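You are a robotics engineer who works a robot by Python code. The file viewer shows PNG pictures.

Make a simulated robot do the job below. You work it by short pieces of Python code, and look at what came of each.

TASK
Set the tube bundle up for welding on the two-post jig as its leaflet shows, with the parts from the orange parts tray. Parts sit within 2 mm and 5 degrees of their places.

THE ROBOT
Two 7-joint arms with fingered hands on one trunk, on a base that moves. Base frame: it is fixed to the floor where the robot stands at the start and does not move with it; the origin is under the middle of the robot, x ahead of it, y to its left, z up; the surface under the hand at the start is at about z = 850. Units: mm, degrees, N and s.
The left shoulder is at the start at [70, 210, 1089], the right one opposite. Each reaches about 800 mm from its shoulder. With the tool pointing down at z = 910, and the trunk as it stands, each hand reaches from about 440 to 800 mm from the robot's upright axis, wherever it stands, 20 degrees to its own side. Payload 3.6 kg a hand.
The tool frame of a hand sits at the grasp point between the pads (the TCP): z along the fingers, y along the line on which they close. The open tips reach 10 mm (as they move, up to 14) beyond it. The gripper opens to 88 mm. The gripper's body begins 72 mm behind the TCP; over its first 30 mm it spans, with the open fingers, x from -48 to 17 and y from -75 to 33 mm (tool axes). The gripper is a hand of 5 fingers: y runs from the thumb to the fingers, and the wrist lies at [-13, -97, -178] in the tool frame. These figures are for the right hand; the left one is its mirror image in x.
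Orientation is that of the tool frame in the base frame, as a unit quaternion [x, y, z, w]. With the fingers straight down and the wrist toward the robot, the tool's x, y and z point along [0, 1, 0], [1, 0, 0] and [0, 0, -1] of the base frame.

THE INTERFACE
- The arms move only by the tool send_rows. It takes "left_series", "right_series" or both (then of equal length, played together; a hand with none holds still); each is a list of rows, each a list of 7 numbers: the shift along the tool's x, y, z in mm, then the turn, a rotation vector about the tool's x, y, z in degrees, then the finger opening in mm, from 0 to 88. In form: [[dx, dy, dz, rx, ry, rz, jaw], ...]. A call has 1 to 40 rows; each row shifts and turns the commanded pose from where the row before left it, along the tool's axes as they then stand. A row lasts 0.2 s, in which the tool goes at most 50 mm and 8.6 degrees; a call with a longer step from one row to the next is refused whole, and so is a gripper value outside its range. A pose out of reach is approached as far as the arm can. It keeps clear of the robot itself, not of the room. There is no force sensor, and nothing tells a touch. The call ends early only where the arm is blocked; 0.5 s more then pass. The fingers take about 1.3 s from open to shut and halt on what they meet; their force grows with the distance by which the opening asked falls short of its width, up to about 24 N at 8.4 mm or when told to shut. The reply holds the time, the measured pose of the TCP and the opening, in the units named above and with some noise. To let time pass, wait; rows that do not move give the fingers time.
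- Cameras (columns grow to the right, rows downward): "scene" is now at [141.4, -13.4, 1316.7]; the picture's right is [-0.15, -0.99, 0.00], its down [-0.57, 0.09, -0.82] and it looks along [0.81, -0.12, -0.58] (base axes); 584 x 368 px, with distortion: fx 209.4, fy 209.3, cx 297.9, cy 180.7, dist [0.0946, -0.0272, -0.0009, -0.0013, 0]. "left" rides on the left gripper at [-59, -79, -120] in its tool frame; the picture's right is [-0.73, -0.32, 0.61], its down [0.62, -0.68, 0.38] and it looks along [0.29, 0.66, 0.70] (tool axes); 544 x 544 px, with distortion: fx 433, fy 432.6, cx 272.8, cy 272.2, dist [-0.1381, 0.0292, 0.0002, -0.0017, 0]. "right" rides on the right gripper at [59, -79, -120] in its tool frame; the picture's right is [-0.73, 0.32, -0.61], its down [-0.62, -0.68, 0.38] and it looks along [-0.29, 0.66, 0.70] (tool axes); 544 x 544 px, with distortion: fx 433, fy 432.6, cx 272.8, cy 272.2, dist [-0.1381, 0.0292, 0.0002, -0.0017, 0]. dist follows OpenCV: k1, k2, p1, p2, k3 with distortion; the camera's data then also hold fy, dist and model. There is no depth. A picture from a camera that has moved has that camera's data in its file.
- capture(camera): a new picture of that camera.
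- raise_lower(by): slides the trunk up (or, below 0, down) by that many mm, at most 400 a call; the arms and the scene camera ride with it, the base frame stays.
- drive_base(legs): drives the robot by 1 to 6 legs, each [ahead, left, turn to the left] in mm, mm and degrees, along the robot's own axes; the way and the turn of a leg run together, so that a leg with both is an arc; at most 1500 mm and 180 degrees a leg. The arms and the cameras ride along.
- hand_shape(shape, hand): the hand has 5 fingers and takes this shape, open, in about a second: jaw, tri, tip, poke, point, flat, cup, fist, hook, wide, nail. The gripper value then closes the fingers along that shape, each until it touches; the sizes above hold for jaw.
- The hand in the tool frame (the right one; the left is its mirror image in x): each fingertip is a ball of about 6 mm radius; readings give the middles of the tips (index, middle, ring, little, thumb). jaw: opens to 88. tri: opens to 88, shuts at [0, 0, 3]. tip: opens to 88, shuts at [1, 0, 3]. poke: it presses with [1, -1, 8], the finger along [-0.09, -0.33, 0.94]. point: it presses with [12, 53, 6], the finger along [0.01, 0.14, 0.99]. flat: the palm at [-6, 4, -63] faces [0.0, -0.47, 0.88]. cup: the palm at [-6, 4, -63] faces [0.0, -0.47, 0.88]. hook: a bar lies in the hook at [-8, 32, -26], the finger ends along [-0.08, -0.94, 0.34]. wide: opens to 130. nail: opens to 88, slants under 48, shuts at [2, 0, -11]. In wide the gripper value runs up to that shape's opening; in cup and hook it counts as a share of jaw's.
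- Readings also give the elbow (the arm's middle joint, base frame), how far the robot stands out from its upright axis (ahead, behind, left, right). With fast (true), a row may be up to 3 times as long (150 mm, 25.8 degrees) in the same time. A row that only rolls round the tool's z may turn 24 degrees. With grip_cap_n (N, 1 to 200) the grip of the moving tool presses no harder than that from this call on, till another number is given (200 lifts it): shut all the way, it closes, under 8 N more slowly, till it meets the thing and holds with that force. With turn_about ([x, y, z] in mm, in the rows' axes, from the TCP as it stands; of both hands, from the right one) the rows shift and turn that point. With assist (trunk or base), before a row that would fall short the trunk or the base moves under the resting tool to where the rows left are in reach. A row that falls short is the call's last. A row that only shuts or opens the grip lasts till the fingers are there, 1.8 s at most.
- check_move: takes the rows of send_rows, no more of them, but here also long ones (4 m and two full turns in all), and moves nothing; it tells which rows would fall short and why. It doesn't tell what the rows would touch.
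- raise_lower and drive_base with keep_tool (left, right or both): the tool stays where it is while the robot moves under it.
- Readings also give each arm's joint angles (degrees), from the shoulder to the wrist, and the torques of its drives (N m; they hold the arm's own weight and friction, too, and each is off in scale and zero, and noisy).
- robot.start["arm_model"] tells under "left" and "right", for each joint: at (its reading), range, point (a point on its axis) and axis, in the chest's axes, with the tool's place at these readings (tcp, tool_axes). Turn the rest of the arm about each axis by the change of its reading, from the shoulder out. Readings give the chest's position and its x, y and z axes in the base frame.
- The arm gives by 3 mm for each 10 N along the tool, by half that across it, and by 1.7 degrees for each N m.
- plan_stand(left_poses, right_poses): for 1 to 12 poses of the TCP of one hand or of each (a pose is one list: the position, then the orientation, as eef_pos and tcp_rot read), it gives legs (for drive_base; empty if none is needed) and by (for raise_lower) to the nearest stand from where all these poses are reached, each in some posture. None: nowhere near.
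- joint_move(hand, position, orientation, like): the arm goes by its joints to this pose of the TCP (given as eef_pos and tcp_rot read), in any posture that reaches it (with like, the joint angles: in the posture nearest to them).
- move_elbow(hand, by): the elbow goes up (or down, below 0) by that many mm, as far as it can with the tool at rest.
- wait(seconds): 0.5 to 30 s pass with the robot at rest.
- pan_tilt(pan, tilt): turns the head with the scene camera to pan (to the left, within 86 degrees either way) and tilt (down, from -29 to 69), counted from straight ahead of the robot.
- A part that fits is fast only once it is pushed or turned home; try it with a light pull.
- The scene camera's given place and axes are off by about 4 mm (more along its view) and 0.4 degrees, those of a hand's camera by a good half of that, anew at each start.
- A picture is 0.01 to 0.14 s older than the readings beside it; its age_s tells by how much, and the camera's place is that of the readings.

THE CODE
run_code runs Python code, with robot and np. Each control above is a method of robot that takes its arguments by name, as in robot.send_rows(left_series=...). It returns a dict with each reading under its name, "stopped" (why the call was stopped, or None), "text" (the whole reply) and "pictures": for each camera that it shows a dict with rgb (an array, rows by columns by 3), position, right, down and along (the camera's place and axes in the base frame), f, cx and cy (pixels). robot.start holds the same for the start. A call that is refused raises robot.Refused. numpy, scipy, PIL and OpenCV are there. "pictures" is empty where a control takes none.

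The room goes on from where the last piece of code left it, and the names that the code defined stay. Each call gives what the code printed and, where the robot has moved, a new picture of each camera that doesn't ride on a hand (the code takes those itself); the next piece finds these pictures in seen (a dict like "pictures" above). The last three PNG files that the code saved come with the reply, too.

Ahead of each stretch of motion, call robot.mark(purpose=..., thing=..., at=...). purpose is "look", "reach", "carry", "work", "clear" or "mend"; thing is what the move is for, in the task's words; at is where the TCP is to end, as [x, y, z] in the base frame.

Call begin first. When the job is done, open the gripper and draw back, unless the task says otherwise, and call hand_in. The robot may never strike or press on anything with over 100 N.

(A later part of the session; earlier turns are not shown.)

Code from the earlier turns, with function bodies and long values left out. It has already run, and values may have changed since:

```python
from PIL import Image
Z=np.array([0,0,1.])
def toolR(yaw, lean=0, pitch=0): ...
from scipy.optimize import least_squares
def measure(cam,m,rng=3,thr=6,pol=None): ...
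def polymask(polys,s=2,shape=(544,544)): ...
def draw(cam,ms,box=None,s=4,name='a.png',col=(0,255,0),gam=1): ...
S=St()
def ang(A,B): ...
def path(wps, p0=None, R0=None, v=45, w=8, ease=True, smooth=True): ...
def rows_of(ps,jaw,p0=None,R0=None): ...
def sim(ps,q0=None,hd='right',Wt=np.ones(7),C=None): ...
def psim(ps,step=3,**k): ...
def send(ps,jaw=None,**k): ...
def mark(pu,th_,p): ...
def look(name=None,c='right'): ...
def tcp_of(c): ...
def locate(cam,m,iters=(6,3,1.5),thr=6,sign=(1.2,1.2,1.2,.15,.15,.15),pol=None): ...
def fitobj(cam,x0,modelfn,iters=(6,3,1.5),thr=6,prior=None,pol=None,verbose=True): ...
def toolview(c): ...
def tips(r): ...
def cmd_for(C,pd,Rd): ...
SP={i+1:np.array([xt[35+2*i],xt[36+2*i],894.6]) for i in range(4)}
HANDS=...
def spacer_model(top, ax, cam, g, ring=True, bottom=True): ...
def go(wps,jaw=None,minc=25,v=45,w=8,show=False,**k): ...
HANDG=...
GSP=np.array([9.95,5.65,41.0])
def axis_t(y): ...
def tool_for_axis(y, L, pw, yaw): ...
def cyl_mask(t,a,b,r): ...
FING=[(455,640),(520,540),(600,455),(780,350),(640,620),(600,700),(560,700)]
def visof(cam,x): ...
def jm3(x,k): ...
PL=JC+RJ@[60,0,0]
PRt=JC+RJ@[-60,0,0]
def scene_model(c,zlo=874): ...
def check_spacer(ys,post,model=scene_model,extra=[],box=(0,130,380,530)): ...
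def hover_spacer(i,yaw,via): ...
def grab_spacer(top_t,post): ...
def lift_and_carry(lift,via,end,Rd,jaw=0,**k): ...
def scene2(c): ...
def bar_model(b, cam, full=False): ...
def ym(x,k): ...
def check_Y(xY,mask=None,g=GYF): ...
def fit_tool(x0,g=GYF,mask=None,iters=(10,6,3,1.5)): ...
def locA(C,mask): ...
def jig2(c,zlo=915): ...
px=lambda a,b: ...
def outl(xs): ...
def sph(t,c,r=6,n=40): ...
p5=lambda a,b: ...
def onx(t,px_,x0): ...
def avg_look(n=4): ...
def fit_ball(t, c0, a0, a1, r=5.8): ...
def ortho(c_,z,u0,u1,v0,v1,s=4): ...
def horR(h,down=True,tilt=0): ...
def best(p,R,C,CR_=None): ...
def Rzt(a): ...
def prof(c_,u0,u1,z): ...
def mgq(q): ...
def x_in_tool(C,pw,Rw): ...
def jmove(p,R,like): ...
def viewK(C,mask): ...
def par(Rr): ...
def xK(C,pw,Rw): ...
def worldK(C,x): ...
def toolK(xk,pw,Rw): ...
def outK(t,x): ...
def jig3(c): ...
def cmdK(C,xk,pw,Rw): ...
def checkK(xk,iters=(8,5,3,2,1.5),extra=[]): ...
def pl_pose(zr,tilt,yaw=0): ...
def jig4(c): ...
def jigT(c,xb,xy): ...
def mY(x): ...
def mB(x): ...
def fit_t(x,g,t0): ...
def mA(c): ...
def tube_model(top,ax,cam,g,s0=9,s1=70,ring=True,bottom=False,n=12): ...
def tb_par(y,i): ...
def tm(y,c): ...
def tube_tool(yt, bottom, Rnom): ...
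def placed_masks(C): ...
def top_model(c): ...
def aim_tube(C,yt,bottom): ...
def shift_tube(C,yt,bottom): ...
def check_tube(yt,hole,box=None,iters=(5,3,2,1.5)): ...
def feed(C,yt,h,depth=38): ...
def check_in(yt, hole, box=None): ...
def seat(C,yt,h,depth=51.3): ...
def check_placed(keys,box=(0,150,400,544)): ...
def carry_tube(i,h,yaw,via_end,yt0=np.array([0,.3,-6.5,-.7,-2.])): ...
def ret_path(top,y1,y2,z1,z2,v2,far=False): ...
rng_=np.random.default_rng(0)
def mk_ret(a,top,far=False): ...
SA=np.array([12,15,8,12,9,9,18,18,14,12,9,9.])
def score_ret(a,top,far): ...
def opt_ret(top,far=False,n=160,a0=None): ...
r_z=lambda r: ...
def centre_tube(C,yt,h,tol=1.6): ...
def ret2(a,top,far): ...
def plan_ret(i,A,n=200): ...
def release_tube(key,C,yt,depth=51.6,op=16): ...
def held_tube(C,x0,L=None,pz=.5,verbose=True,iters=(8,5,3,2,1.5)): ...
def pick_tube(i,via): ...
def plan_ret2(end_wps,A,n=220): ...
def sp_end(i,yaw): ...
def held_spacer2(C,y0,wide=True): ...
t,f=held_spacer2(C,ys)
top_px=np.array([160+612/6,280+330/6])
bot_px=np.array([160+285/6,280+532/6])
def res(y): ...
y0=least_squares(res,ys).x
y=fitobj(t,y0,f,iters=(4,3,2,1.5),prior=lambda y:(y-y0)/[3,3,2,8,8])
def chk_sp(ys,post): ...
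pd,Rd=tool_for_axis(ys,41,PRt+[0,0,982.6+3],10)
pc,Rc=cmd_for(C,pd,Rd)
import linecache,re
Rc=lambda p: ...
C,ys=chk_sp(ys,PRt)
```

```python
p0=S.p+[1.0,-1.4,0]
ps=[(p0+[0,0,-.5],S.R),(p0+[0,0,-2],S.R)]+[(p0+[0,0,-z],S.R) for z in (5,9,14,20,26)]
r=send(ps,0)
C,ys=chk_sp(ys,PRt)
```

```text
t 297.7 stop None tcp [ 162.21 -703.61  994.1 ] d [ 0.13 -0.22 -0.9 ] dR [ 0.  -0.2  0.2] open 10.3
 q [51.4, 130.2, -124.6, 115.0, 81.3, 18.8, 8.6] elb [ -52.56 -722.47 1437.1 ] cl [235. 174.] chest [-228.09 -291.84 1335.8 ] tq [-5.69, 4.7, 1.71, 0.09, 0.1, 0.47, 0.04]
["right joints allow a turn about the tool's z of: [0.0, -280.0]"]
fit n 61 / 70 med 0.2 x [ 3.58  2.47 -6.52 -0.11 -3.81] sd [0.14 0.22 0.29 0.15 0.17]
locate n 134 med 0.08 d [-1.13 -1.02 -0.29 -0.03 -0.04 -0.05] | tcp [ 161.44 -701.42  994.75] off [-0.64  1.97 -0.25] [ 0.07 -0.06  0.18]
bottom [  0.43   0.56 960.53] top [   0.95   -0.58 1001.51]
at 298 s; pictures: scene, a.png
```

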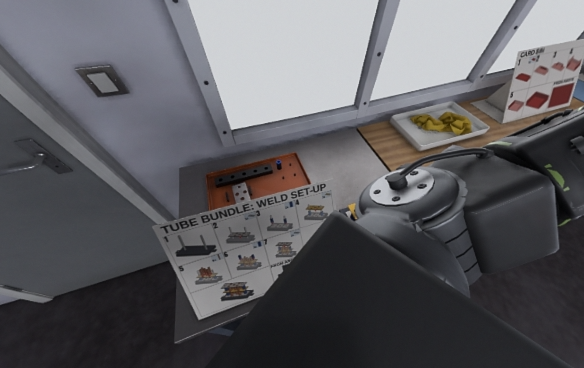

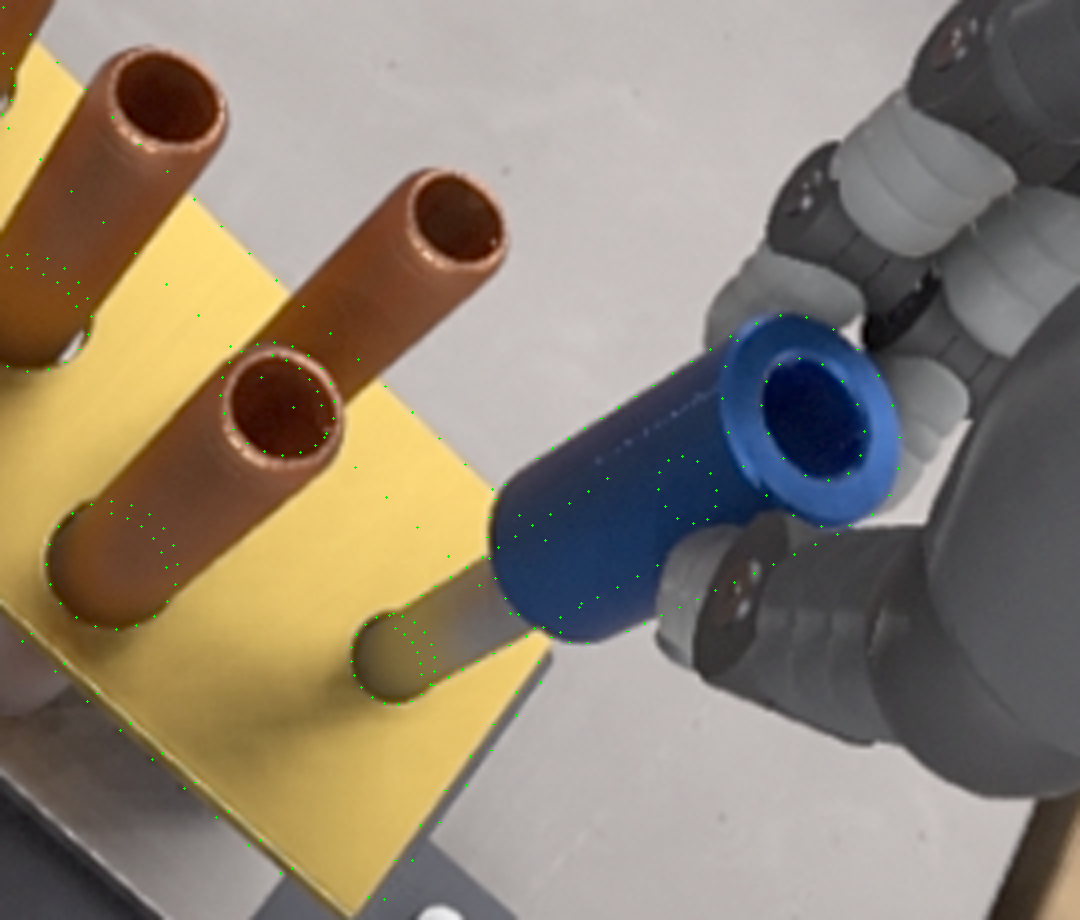

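```python
r=go([(S.p+[-.3,.2,-42.3],None)],0,v=12)
C,ys=chk_sp(ys,PRt)
```

```text
t 299.3 stop None tcp [ 161.26 -703.19  951.3 ] d [-0.52 -0.   -1.4 ] dR [ 0.  -0.2  0.2] open 10.4
 q [59.6, 124.5, -133.8, 109.7, 86.9, 21.0, 1.3] elb [ -44.18 -733.77 1397.4 ] cl [225. 164.] chest [-228.11 -291.55 1335.8 ] tq [-5.32, 4.29, 1.14, 0.9, 0.05, 0.26, 0.08]
["right joints allow a turn about the tool's z of: [0.0, -280.0]"]
fit n 52 / 70 med 0.18 x [ 4.31  1.92 -7.13 -1.97 -3.08] sd [0.15 0.21 0.31 0.14 0.15]
locate n 106 med 0.17 d [ 0.03 -0.32 -0.08 -0.07  0.01 -0.09] | tcp [ 160.67 -701.52  951.95] off [-1.11  1.66 -0.74] [ 0.01 -0.19  0.11]
bottom [ -0.21  -0.2  918.32] top [ -0.53  -0.09 959.32]
at 299 s; pictures: scene, a.png
```

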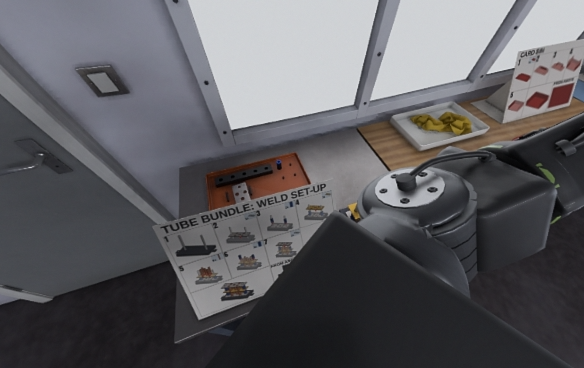

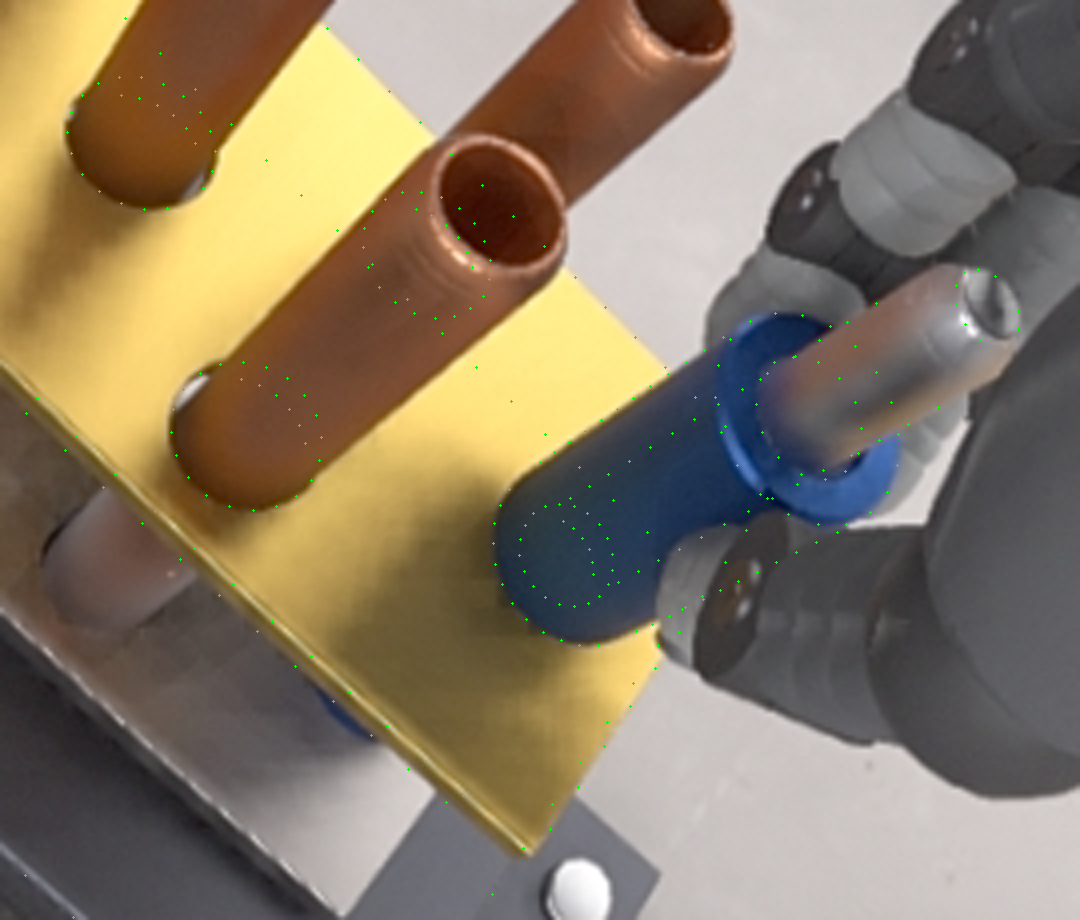

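```python
mark('clear','blue spacer',S.p+[0,0,50])
r=send([(S.p,S.R)],30)
def plan_ret3(end_wps,A,n=220,up=((0,0,26),(3,0,52))):
    p=S.p.copy();R=S.R.copy()
    mk=lambda a:[(p+u_,R) for u_ in up]+[((a[0],a[1],a[2]),toolR(a[3],a[4],a[5])),((a[6],a[7],a[8]),toolR(a[9],a[10],a[11]))]+end_wps
    def sc(a):
        ps=path(mk(a),v=48);o=sim(ps);mq=min(x[0][0] for x in o[1:] if x[0][1]>80);mc=np.min([x[2] for x in o],0)
        return min(mq,80)-max(0,50-mc[1])*2-max(0,80-mc[0])-max(x[1] for x in o)*5-2.*(((a-A)/SA)**2).sum()**.5-1.5*len(ps),mq,mc,o[-1][0],len(ps)
    best=(sc(A),A)
    if not(best[0][1]>70 and best[0][2][1]>48 and best[0][2][0]>70):
        for k in range(n):
            a=best[1]+SA*rng_.normal(size=12)*.4*(rng_.random(12)<.6);a[2]=max(a[2],1005);s=sc(a)
            if s[0]>best[0][0]:best=(s,a)
    print(best[0],np.round(best[1]));return mk(best[1])
A=np.array([245,-670,1012,18,0,0,365,-555,990,32,0,0.])
wret=plan_ret3(sp_end(1,40),A);psim(path(wret,v=48))
```

```text
t 301.0 stop None tcp [ 161.32 -703.11  951.4 ] d [-0.46  0.07 -1.3 ] dR [ 0.1 -0.1  0.3] open 28.7
 q [59.5, 124.5, -133.7, 109.8, 87.0, 20.9, 1.3] elb [ -44.18 -733.77 1397.4 ] cl [225. 164.] chest [-228.02 -291.76 1335.8 ] tq [-5.82, 4.39, 1.62, 0.64, 0.03, 0.47, 0.03]
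["right joints allow a turn about the tool's z of: [0.0, -280.0]"]
(np.float64(28.710142239184414), np.float64(53.046641865094834), array([80.19, 77.88]), array([ 54.28,  63.64, -84.38,  66.7 ,  92.67, -22.82, -10.03]), 13) [ 254. -685. 1009.    8.   -1.  -12.  363. -545.  995.   33.    6.    3.]
0 [ 162. -703.  976.] [  55.  128. -128.  113.   85.   18.    4.] err 0.0 cl [228. 167.] elb [ -51. -731. 1418.]
3 [ 266. -680. 1009.] [  55.  123. -114.  112.  110.   14.  -16.] err 0.0 cl [183. 123.] elb [ -22. -732. 1408.]
6 [ 345. -572.  999.] [ 53. 105. -94. 102. 109. -14. -15.] err 0.1 cl [138.  78.] elb [  64. -715. 1366.]
9 [ 418. -459.  969.] [ 54.  84. -86.  90.  88. -23.   0.] err 0.0 cl [111. 118.] elb [ 144. -663. 1301.]
12 [ 479. -392.  916.] [ 54.  64. -84.  67.  93. -23. -10.] err 0.0 cl [ 80. 178.] elb [ 193. -586. 1243.]
min clearance [80. 78.] max err 0.1
at 301 s; pictures: scene
```

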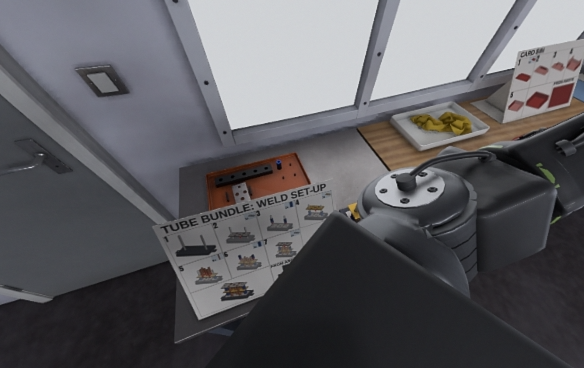

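```python
p1=[(S.p+[0,0,16],S.R),(S.p+[0,0,46],S.R)]
def tail(a): return path([((a[0],a[1],a[2]),toolR(a[3],a[4],a[5])),((a[6],a[7],a[8]),toolR(a[9],a[10],a[11]))]+sp_end(1,40),*p1[-1],v=48)
for a in (A,np.array([254,-685,1009,8,-1,-12,363,-545,995,33,6,3.]),np.array([250,-685,1009,12,0,-6,363,-555,990,33,3,0.])):
    ps=p1+tail(a);o=sim(ps);print(len(ps),[int(x[0][0]) for x in o],np.min([x[2] for x in o],0))
for p_,_ in ps: print(p_)
print(robot.check_move(right_series=rows_of(ps,30))['text'][:300])
```

```text
14 [56, 50, 48, 44, 36, 29, 19, 0, -22, -42, -60, -64, -64, -64] [117.35  74.57]
14 [56, 50, 53, 57, 55, 56, 55, 55, 56, 56, 56, 57, 56, 56] [81.82 78.44]
14 [56, 50, 51, 54, 52, 37, 21, -2, -24, -42, -59, -65, -66, -66] [119.19  79.52]
[ 161.78 -703.18  968.7 ]
[ 161.78 -703.18  998.7 ]
[ 183.89 -701.72 1002.4 ]
[ 227.48 -692.55 1007.94]
[ 268.59 -675.03 1008.45]
[ 300.7  -643.98 1004.8 ]
[ 327.03 -607.97  999.43]
[ 351.71 -570.95  993.06]
[ 376.96 -534.5   985.76]
[ 399.18 -496.5   976.71]
[ 420.56 -458.71  965.09]
[ 444.07 -423.76  949.58]
[ 471.17 -397.89  925.5 ]
[ 479.24 -392.23  916.3 ]
right hand would fall short: row 12, 13, 14 (row 12: joint 1 at its end (1 is at the shoulder); short by 20.0 mm and 1.0 degrees; another posture of the arm reaches the last pose; with assist the robot looks for a place from which the rows are in reach)
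right fingertips at the last pose, as now bent
at 301 s; pictures: scene
```

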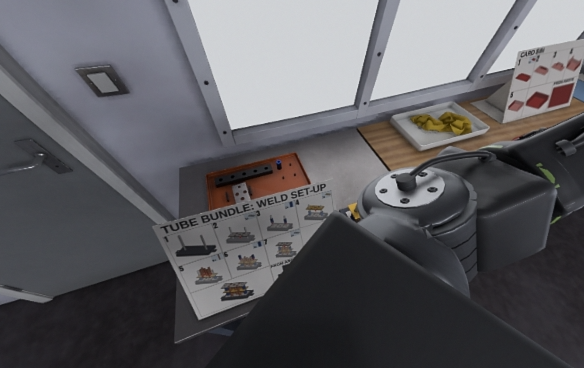

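```python
def sc3(a):
    ps=p1+tail(a);o=sim(ps);q1=[x[0][0] for x in o];mc=np.min([x[2] for x in o],0)
    mq=min(q1[4:10])
    return min(mq,78)-max(0,50-mc[1])*2-max(0,70-mc[0])-max(x[1] for x in o)*5-1.5*(((a-A)/SA)**2).sum()**.5-1.5*len(ps),mq,mc,o[-1][0],len(ps)
a0=np.array([254,-685,1009,8,-1,-12,363,-545,995,33,6,3.]);best=(sc3(a0),a0)
for k in range(400):
    a=best[1]+SA*rng_.normal(size=12)*.35*(rng_.random(12)<.6);a[2]=max(a[2],1005);s=sc3(a)
    if s[0]>best[0][0]:best=(s,a)
print(best[0],np.round(best[1]))
ps=p1+tail(best[1]);o=sim(ps);print(len(ps),[int(x[0][0]) for x in o],np.min([x[2] for x in o],0))
for (p_,_),x in zip(ps,o): print(p_,np.round(x[0]))
print(robot.check_move(right_series=rows_of(ps,30))['text'][:300])
```

```text
(np.float64(40.350052865675565), np.float64(67.72084176756381), array([90.72, 96.17]), array([  66.12,   63.28, -103.33,   66.72,  102.89,  -17.3 ,  -12.2 ]), 14) [ 255. -681. 1005.   10.   -2.  -21.  399. -561. 1008.   21.    9.   -9.]
14 [56, 50, 55, 63, 67, 67, 69, 75, 76, 72, 72, 71, 68, 66] [90.72 96.17]
[ 161.78 -703.18  968.7 ] [  57.  127. -129.  112.   86.   19.    3.]
[ 161.78 -703.18  998.7 ] [  51.  131. -123.  116.   82.   18.    9.]
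[ 182.99 -700.91 1000.57] [  55.  131. -124.  115.   85.   18.    4.]
[ 224.36 -691.14 1003.84] [  64.  129. -125.  114.   94.   20.   -8.]
[ 265.2 -676.6 1005.7] [  68.  125. -125.  111.  100.   22.  -14.]
[ 306.49 -653.09 1006.78] [  68.  119. -119.  108.  101.   13.  -11.]
[ 343.93 -623.77 1007.56] [  69.  113. -114.  104.  103.    5.   -9.]
[ 377.38 -589.97 1008.07] [  75.  107. -114.   99.  105.   -4.   -8.]
[ 404.39 -550.95 1007.64] [  76.  100. -111.   95.  107.  -10.   -9.]
[ 420.07 -507.66  996.32] [  73.   93. -107.   93.   93.  -13.    4.]
[ 431.52 -465.62  977.26] [  72.   85. -107.   90.   85.  -15.    9.]
[ 445.43 -426.82  953.59] [  72.   76. -107.   83.   86.  -17.    6.]
[ 470.14 -398.1   925.6 ] [  68.   66. -105.   71.   98.  -17.   -7.]
[ 479.24 -392.23  916.3 ] [  66.   63. -103.   67.  103.  -17.  -12.]
every row is in reach
right fingertips at the last pose, as now bent (base frame): [[893.0, -40.0, 912.0], [908.0, -42.0, 913.0], [917.0, -71.0, 963.0], [927.0, -73.0, 969.0], [894.0, -84.0, 913.0]]
at 301 s; pictures: scene
```

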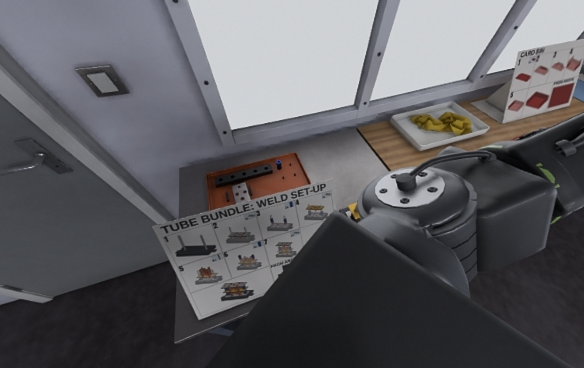

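```python
p1=[(S.p+[0,0,18],S.R),(S.p+[0,0,49],S.R)];aR=best[1].copy()
ps=p1+tail(aR)
mark('reach','blue spacer',SP[1]+[0,0,-5])
r=send(ps,[30]*3+[36]*(len(ps)-3))
C=look();C.mask=polymask([HANDS]);i=1
y=fitobj(C,SP[i],lambda y:spacer_model(y,-Z,C,GSP),iters=(8,4,2,1.5),prior=lambda y:[(y[2]-894.8)/.7]);print(y-SP[i])
pv,Rv=tcp_of(C);top_t=Rv.T@(y-pv);print('in tool',top_t)
_=draw(C,[spacer_model(y,-Z,C,GSP)],(60,200,360,500),3,'a.png',gam=.7)
Image.fromarray(C.rgb).save('b.png')
```

```text
t 305.1 stop None tcp [ 478.77 -391.87  916.2 ] d [-0.47  0.36 -0.1 ] dR [ 0.2 -0.   0.1] open 33.4
 q [69.4, 63.8, -108.5, 67.9, 105.8, -15.5, -13.1] elb [ 204.72 -577.72 1271.5 ] cl [ 93. 176.] chest [-226.8  -289.39 1334.9 ] tq [11.92, 2.04, 3.22, -0.05, 0.09, 0.39, -0.01]
["right joints allow a turn about the tool's z of: [0.0, 0.0]"]
fit n 56 / 70 med 0.25 x [ 479.19 -393.7   894.86] sd [0.18 0.04 0.28]
[ 0.95 -1.16  0.26]
in tool [-1.5  -1.13 20.47]
at 305 s; pictures: scene, a.png, b.png
```

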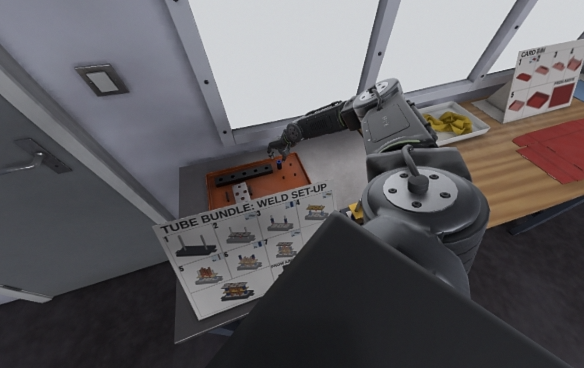

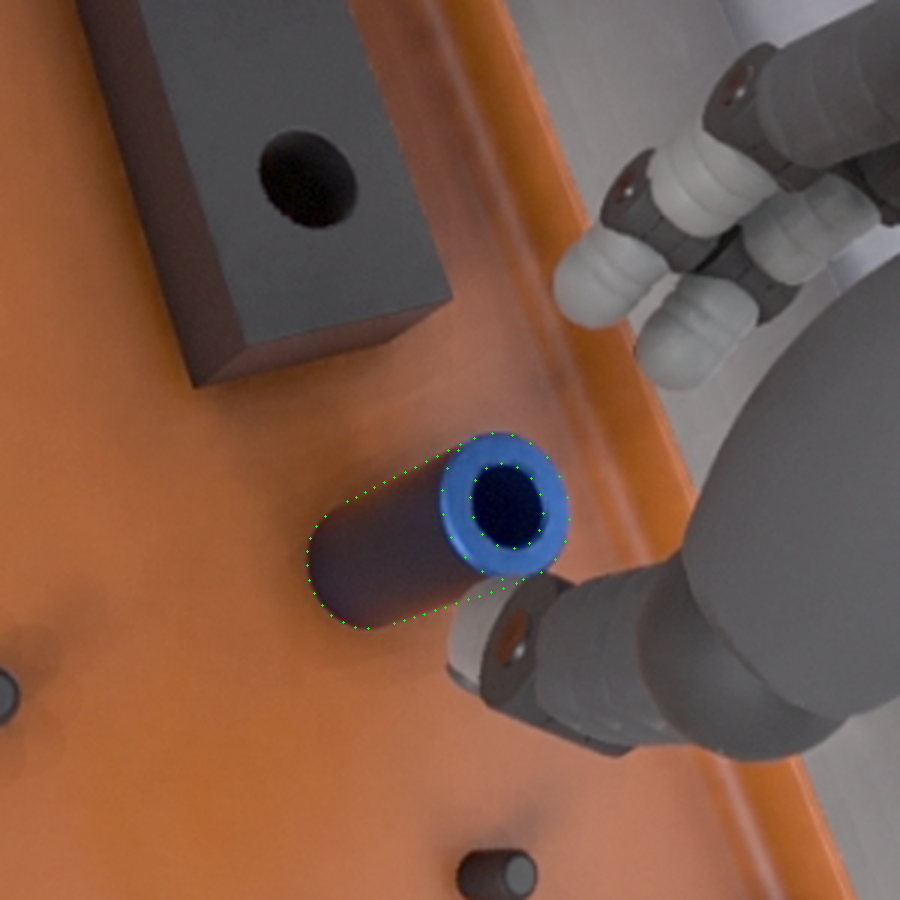

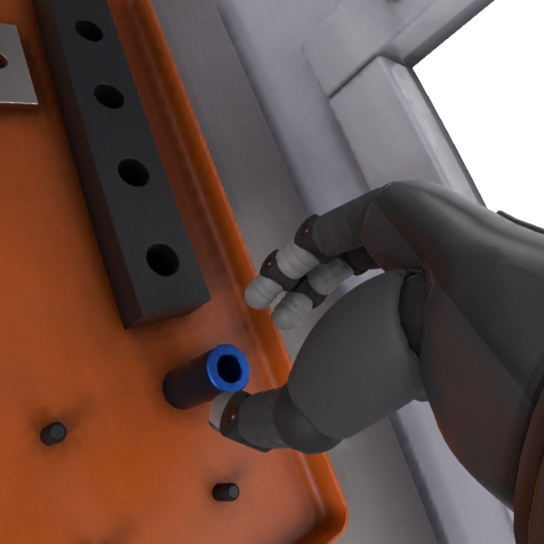

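```python
grab_spacer(top_t+[0.5,0,0],PL+[0,0,24])
def held_sp(ys,C=None):
    C=look() if C is None else C;t,f=held_spacer2(C,ys);t.mask=None
    outs=[]
    import io,contextlib
    for d in ([0,0,0,0,0],[3.5,2,0,-5,-3],[-3.5,2,0,5,-3],[2,1,0,-3,0],[-2,1,0,3,0],[0,-2,0,0,3]):
        y0=np.array(ys,float)+d
        with contextlib.redirect_stdout(io.StringIO()):
            y=fitobj(t,y0,f,iters=(6,4,3,2,1.5),prior=lambda y:(y-y0)/[3,3,.7,8,8])
        mm=f(y);a,n_,ok=measure(t,mm,1.2,4,None);e=np.abs(((t.proj(mm[0])-a)*n_).sum(1))
        outs.append(((ok&(e<.6)).sum(),y))
    outs.sort(key=lambda o:-o[0]);print([o[0] for o in outs],outs[0][1]);return C,outs[0][1],t,f
C,ys,t,f=held_sp([0,0,-6,0,0]);_=draw(t,[f(ys)],(160,280,320,420),6,'a.png',gam=.6)
end,Rd=tool_for_axis(ys,41,PL+[0,0,982.6+6],10);end=end-[-1,1.6,-.5];print(end,Rd)
p1=path([(S.p+[0,0,22],None)],v=11,ease=False)
via=[((440,-455,965),toolR(36)),((305,-570,1030),toolR(20))]
ps=p1+path(via+[(end+[22,-4,12],Rd),(end,Rd)],*p1[-1]);psim(ps)
```

```text
t 306.5 stop None tcp [ 478.53 -394.16  889.6 ] d [-0.49 -0.43 -0.23] dR [ 0.2 -0.   0.1] open 31.7
 q [62.7, 61.1, -103.1, 62.9, 111.5, -14.7, -20.9] elb [ 204.25 -569.46 1248.5 ] cl [ 79. 180.] chest [-226.74 -289.31 1334.9 ] tq [11.54, 3.17, 2.77, -0.2, 0.02, 0.47, 0.06]
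["right joints allow a turn about the tool's z of: [0.0, 0.0]"]
t 307.9 stop None tcp [ 478.38 -394.03  889.5 ] d [-0.64 -0.3  -0.33] dR [ 0.2 -0.   0.1] open 9.6
 q [62.7, 61.1, -103.2, 62.9, 111.5, -14.6, -20.8] elb [ 204.25 -569.46 1248.5 ] cl [ 78. 180.] chest [-226.74 -289.31 1334.9 ] tq [12.65, 4.13, 2.77, 0.14, 0.01, 0.43, 0.07]
["right joints allow a turn about the tool's z of: [0.0, 0.0]"]
[[7.7, 8.3, 3.4], [-6.8, 12.3, 2.9], [-0.1, -14.2, 3.3]]
[np.int64(42), np.int64(42), np.int64(41), np.int64(25), np.int64(24), np.int64(21)] [-2.37 -0.12 -5.12  0.56 -0.73]
[ 161.76 -576.44 1024.96] [[-0.17  0.98  0.01]
 [ 0.98  0.17 -0.01]
 [-0.01  0.01 -1.  ]]
0 [ 479. -394.  897.] [  64.   62. -104.   64.  110.  -15.  -19.] err 0.0 cl [ 83. 180.] elb [ 206. -569. 1254.]
3 [ 471. -409.  926.] [  71.   67. -110.   72.  102.  -15.   -9.] err 0.0 cl [101. 168.] elb [ 199. -592. 1280.]
6 [ 403. -499.  992.] [  82.   93. -113.   98.   75.  -23.   15.] err 0.0 cl [116.  97.] elb [ 112. -689. 1322.]
9 [ 302. -570. 1030.] [  83.  119. -112.  119.   61.  -29.   27.] err 0.0 cl [111.  41.] elb [ -16. -737. 1339.]
12 [ 172. -579. 1033.] [  86.  146. -122.  141.   39.  -34.   38.] err 0.1 cl [133.  62.] elb [-161. -723. 1336.]
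13 [ 162. -576. 1025.] [  85.  147. -125.  142.   34.  -32.   42.] err 0.1 cl [134.  60.] elb [-164. -721. 1340.]
min clearance [83. 38.] max err 0.1
at 308 s; pictures: scene, a.png
```

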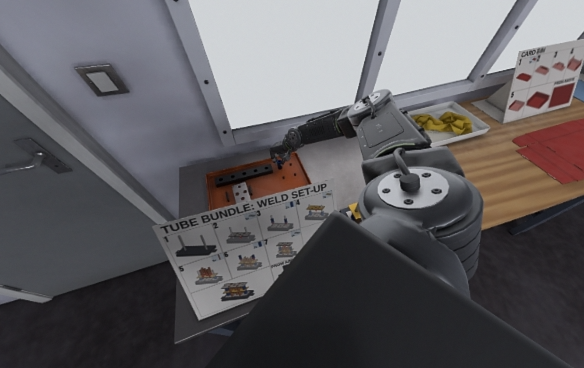

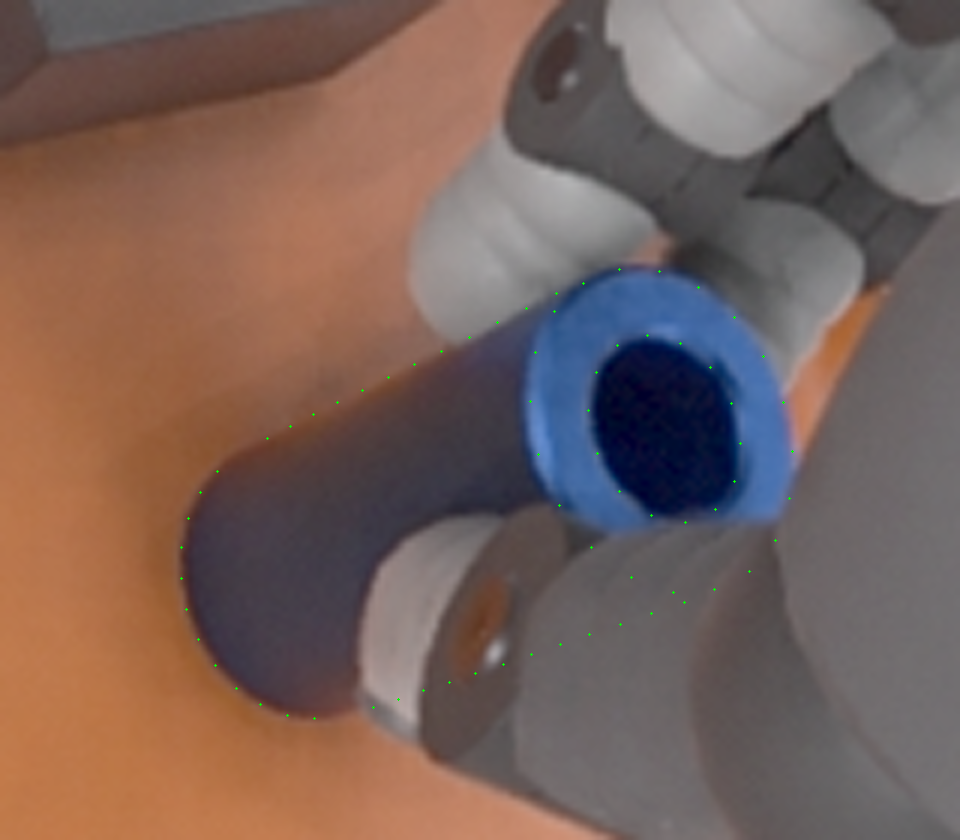

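```python
via=[((440,-460,965),toolR(38)),((305,-582,1030),toolR(24))]
r=lift_and_carry(22,via,end,Rd)
def chk_sp(ys,post):
    C,y,t,f=held_sp(ys)
    C.mask=polymask([HANDG,FING,cyl_mask(t,y[:3],y[:3]+41*axis_t(y),12)]+placed_masks(C))
    pv,Rv=locate(C,top_model,thr=4,iters=(6,3,2,1.5));print('bottom',pv+Rv@(y[:3]+41*axis_t(y))-post,'top',pv+Rv@y[:3]-post)
    _=draw(C,[top_model(C),f(y)[0]@Rv.T+pv],(90,270,390,540),4,'a.png',gam=.7);return C,y
C,ys=chk_sp(ys,PL);print(tips(S.r))
```

```text
clear [82.55 46.04] err 0.06596144399077712
t 311.9 stop None tcp [ 160.38 -575.13 1024.7 ] d [-1.39  1.32 -0.26] dR [ 0.1  0.2 -0.1] open 8.6
 q [82.8, 145.1, -124.7, 141.9, 30.8, -30.9, 46.1] elb [-156.83 -727.14 1346.8 ] cl [137.  62.] chest [-228.73 -291.82 1337.2 ] tq [-7.45, 0.9, 2.25, 2.5, -0.19, 0.38, 0.0]
["right joints allow a turn about the tool's z of: [0.0, -260.0]"]
[np.int64(33), np.int64(33), np.int64(33), np.int64(30), np.int64(25), np.int64(21)] [-3.83 -0.59 -4.96  0.67 -1.25]
locate n 140 med 0.14 d [-1.28 -0.31 -0.25 -0.04  0.09 -0.1 ] | tcp [ 160.66 -573.69 1024.24] off [-1.1   2.75 -0.72] [-0.1   0.03 -0.01]
bottom [ -0.71  -0.42 988.24] top [  -0.31   -0.37 1029.24]
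[[7.3, 8.4, 3.8], [-8.2, 11.3, 3.1], [0.5, -14.8, 3.0]]
at 312 s; pictures: scene, a.png
```

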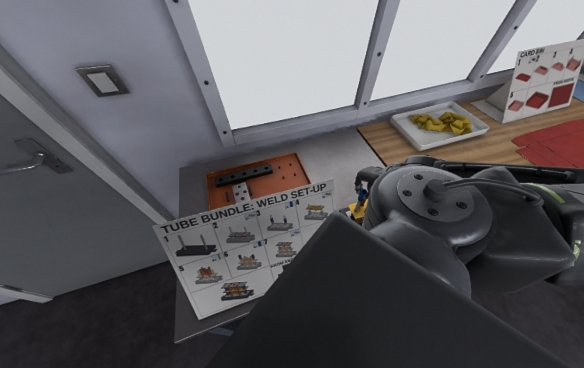

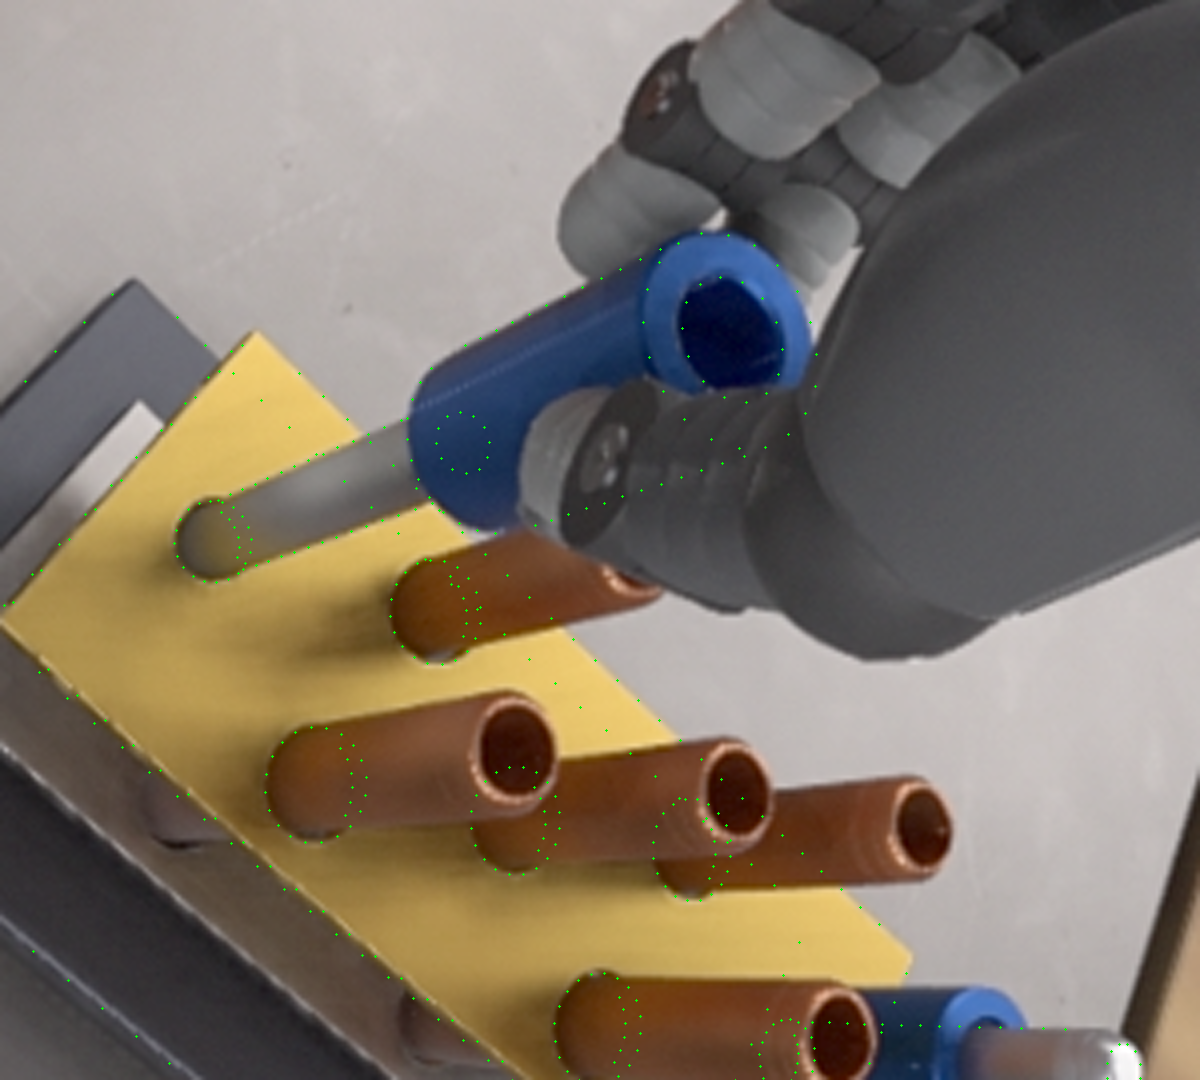

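```python
p0=S.p+[.5,.3,0]
ps=[(p0+[0,0,-z],S.R) for z in (2,5,8,12,17,23,28)]
r=send(ps,0)
C,ys=chk_sp(ys,PL)
```

```text
t 313.8 stop None tcp [ 162.29 -577.66  996.1 ] d [ 0.03 -1.52 -0.86] dR [ 0.2  0.1 -0.1] open 8.6
 q [81.2, 139.6, -130.4, 138.3, 15.9, -27.7, 60.5] elb [-133.17 -730.94 1350.9 ] cl [126.  61.] chest [-228.54 -291.59 1336.7 ] tq [-7.31, 0.57, 2.1, 2.24, -0.18, 0.18, -0.01]
["right joints allow a turn about the tool's z of: [20.0, -280.0]"]
[np.int64(37), np.int64(36), np.int64(35), np.int64(35), np.int64(28), np.int64(20)] [-4.39 -0.51 -4.79  4.17 -0.61]
locate n 112 med 0.19 d [-0.94  0.27  0.23 -0.04  0.09 -0.12] | tcp [ 160.98 -575.03  996.34] off [-1.29  1.12 -0.62] [-0.03  0.03  0.01]
bottom [ -0.2    0.3  960.25] top [   0.18   -2.24 1001.17]
at 314 s; pictures: scene, a.png
```

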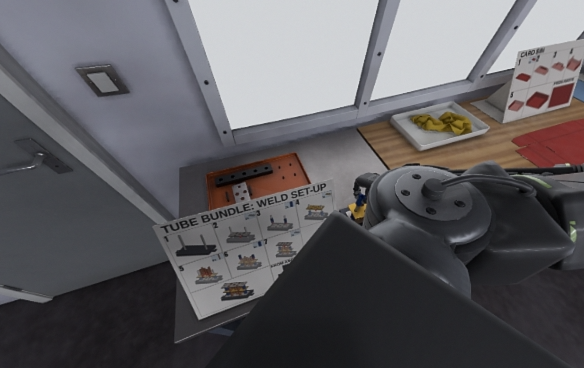

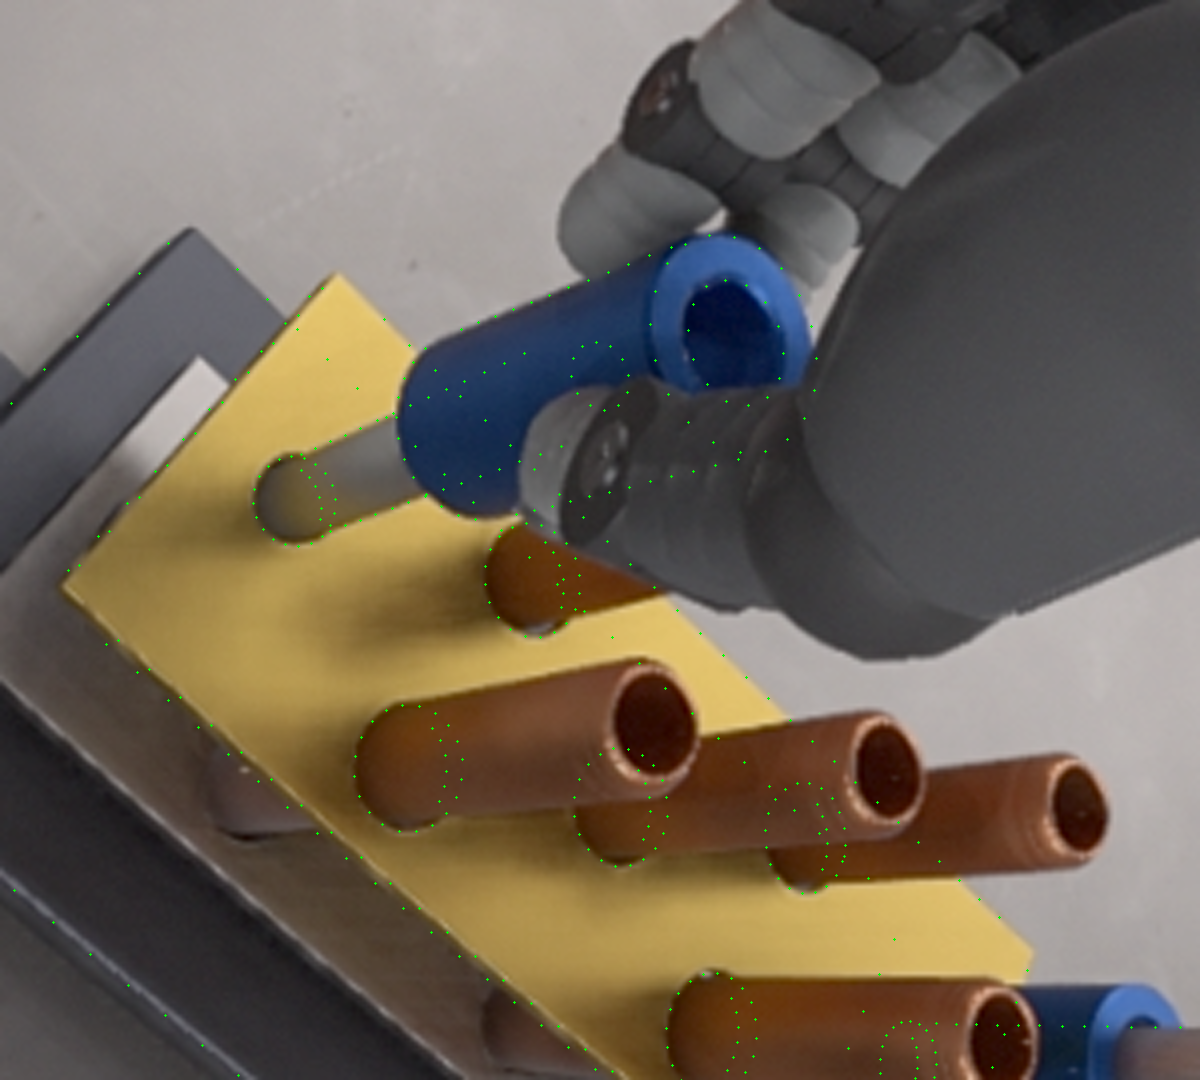

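```python
r=go([(S.p+[0,1.2,-8],None),(S.p+[0,1.5,-41.6],None)],0,v=12)
C,ys=chk_sp(ys,PL)
```

```text
t 315.1 stop None tcp [ 161.18 -575.41  956.4 ] d [-1.08 -0.77  1.04] dR [ 0.1  0.2 -0.1] open 8.6
 q [88.5, 137.0, -140.2, 133.1, 7.2, -27.9, 64.8] elb [-123.03 -730.89 1316.9 ] cl [108.  56.] chest [-228.41 -290.51 1332.5 ] tq [-5.6, -0.81, 2.14, 3.05, -0.2, 0.23, 0.02]
["right joints allow a turn about the tool's z of: [20.0, -200.0]"]
[np.int64(31), np.int64(31), np.int64(30), np.int64(28), np.int64(27), np.int64(22)] [-3.47 -0.8  -5.01  0.1  -0.98]
locate n 89 med 0.24 d [-1.97  0.68  0.31 -0.03 -0.03 -0.2 ] | tcp [ 161.45 -574.38  953.86] off [-0.81  0.26 -1.5 ] [-0.05  0.06  0.07]
bottom [  0.05  -1.14 917.89] top [  0.21  -0.74 958.89]
at 315 s; pictures: scene, a.png
```

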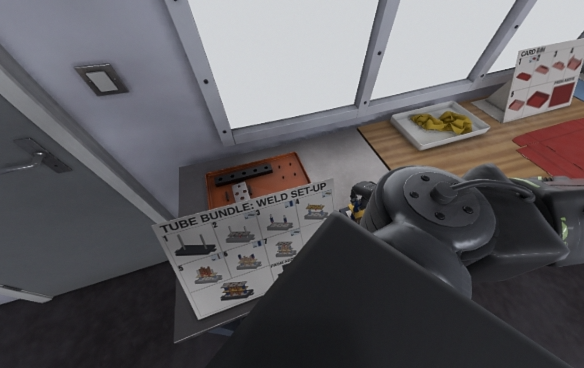

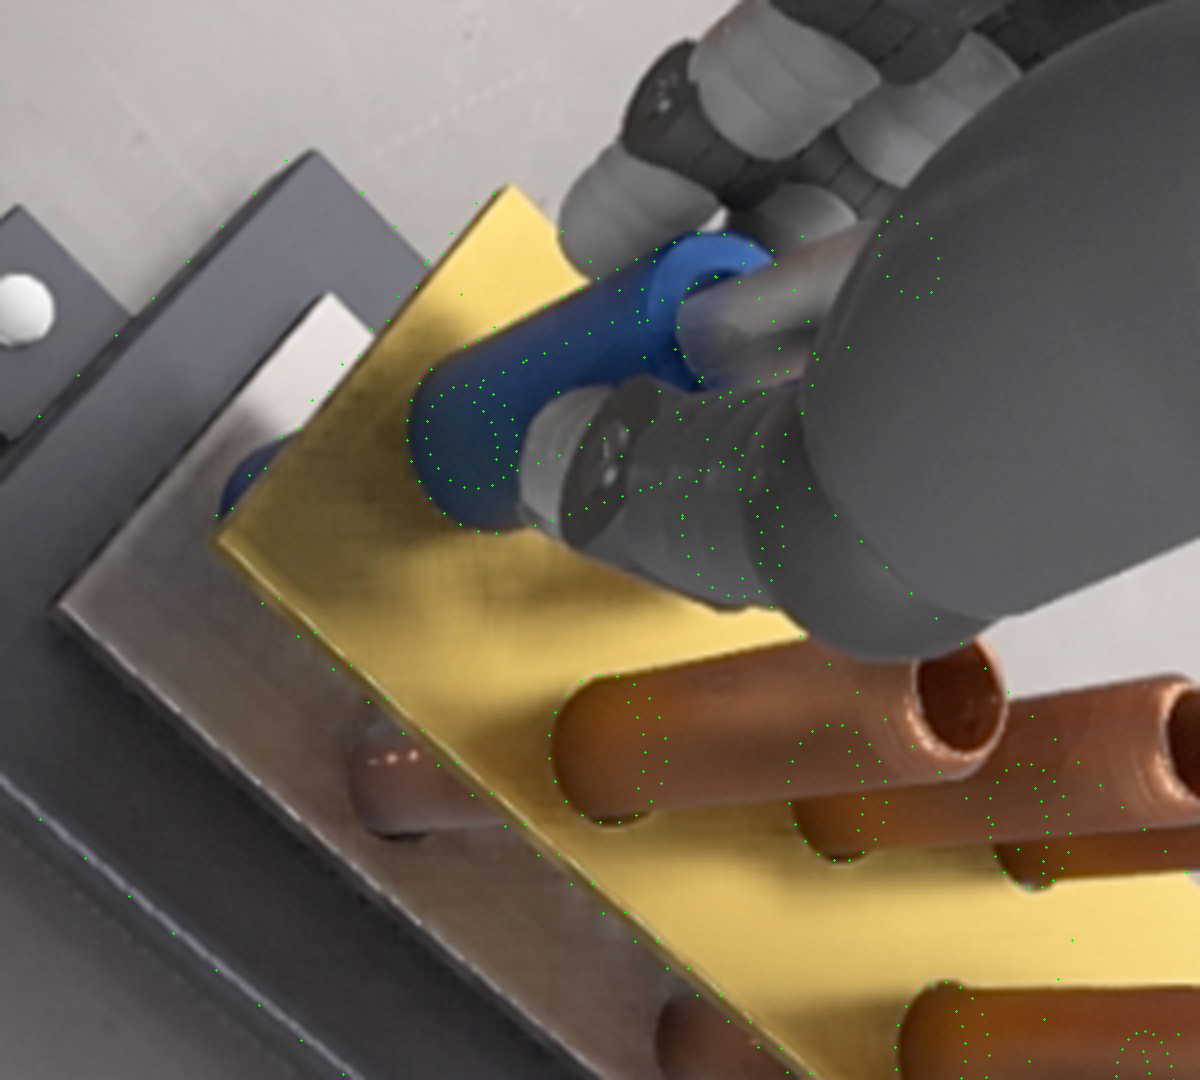

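```python
mark('clear','blue spacer',S.p+[0,0,50])
r=send([(S.p,S.R)],29)
keys=sorted([k for k in linecache.cache if re.match(r'code\d+$',k)],key=lambda k:int(k[4:]))
hit=[k for k in keys if any('nail' in l for l in linecache.cache[k][2])];print(hit)
first=[k for k in keys if any("steel plate" in l or 'tube sheet' in l for l in linecache.cache[k][2])];print(first)
```

```text
t 316.8 stop None tcp [ 162.25 -574.62  953.7 ] d [-0.01  0.02 -1.66] dR [ 0.1  0.2 -0.1] open 29.3
 q [88.5, 137.0, -140.2, 133.0, 7.2, -27.8, 64.7] elb [-123.03 -730.89 1316.9 ] cl [108.  57.] chest [-228.49 -290.45 1332.5 ] tq [-5.99, -0.31, 2.01, 3.13, -0.15, 0.22, 0.11]
["right joints allow a turn about the tool's z of: [20.0, -200.0]"]
['code33', 'code179']
['code18', 'code24', 'code27', 'code39', 'code42', 'code52', 'code179']
at 317 s; pictures: scene
```

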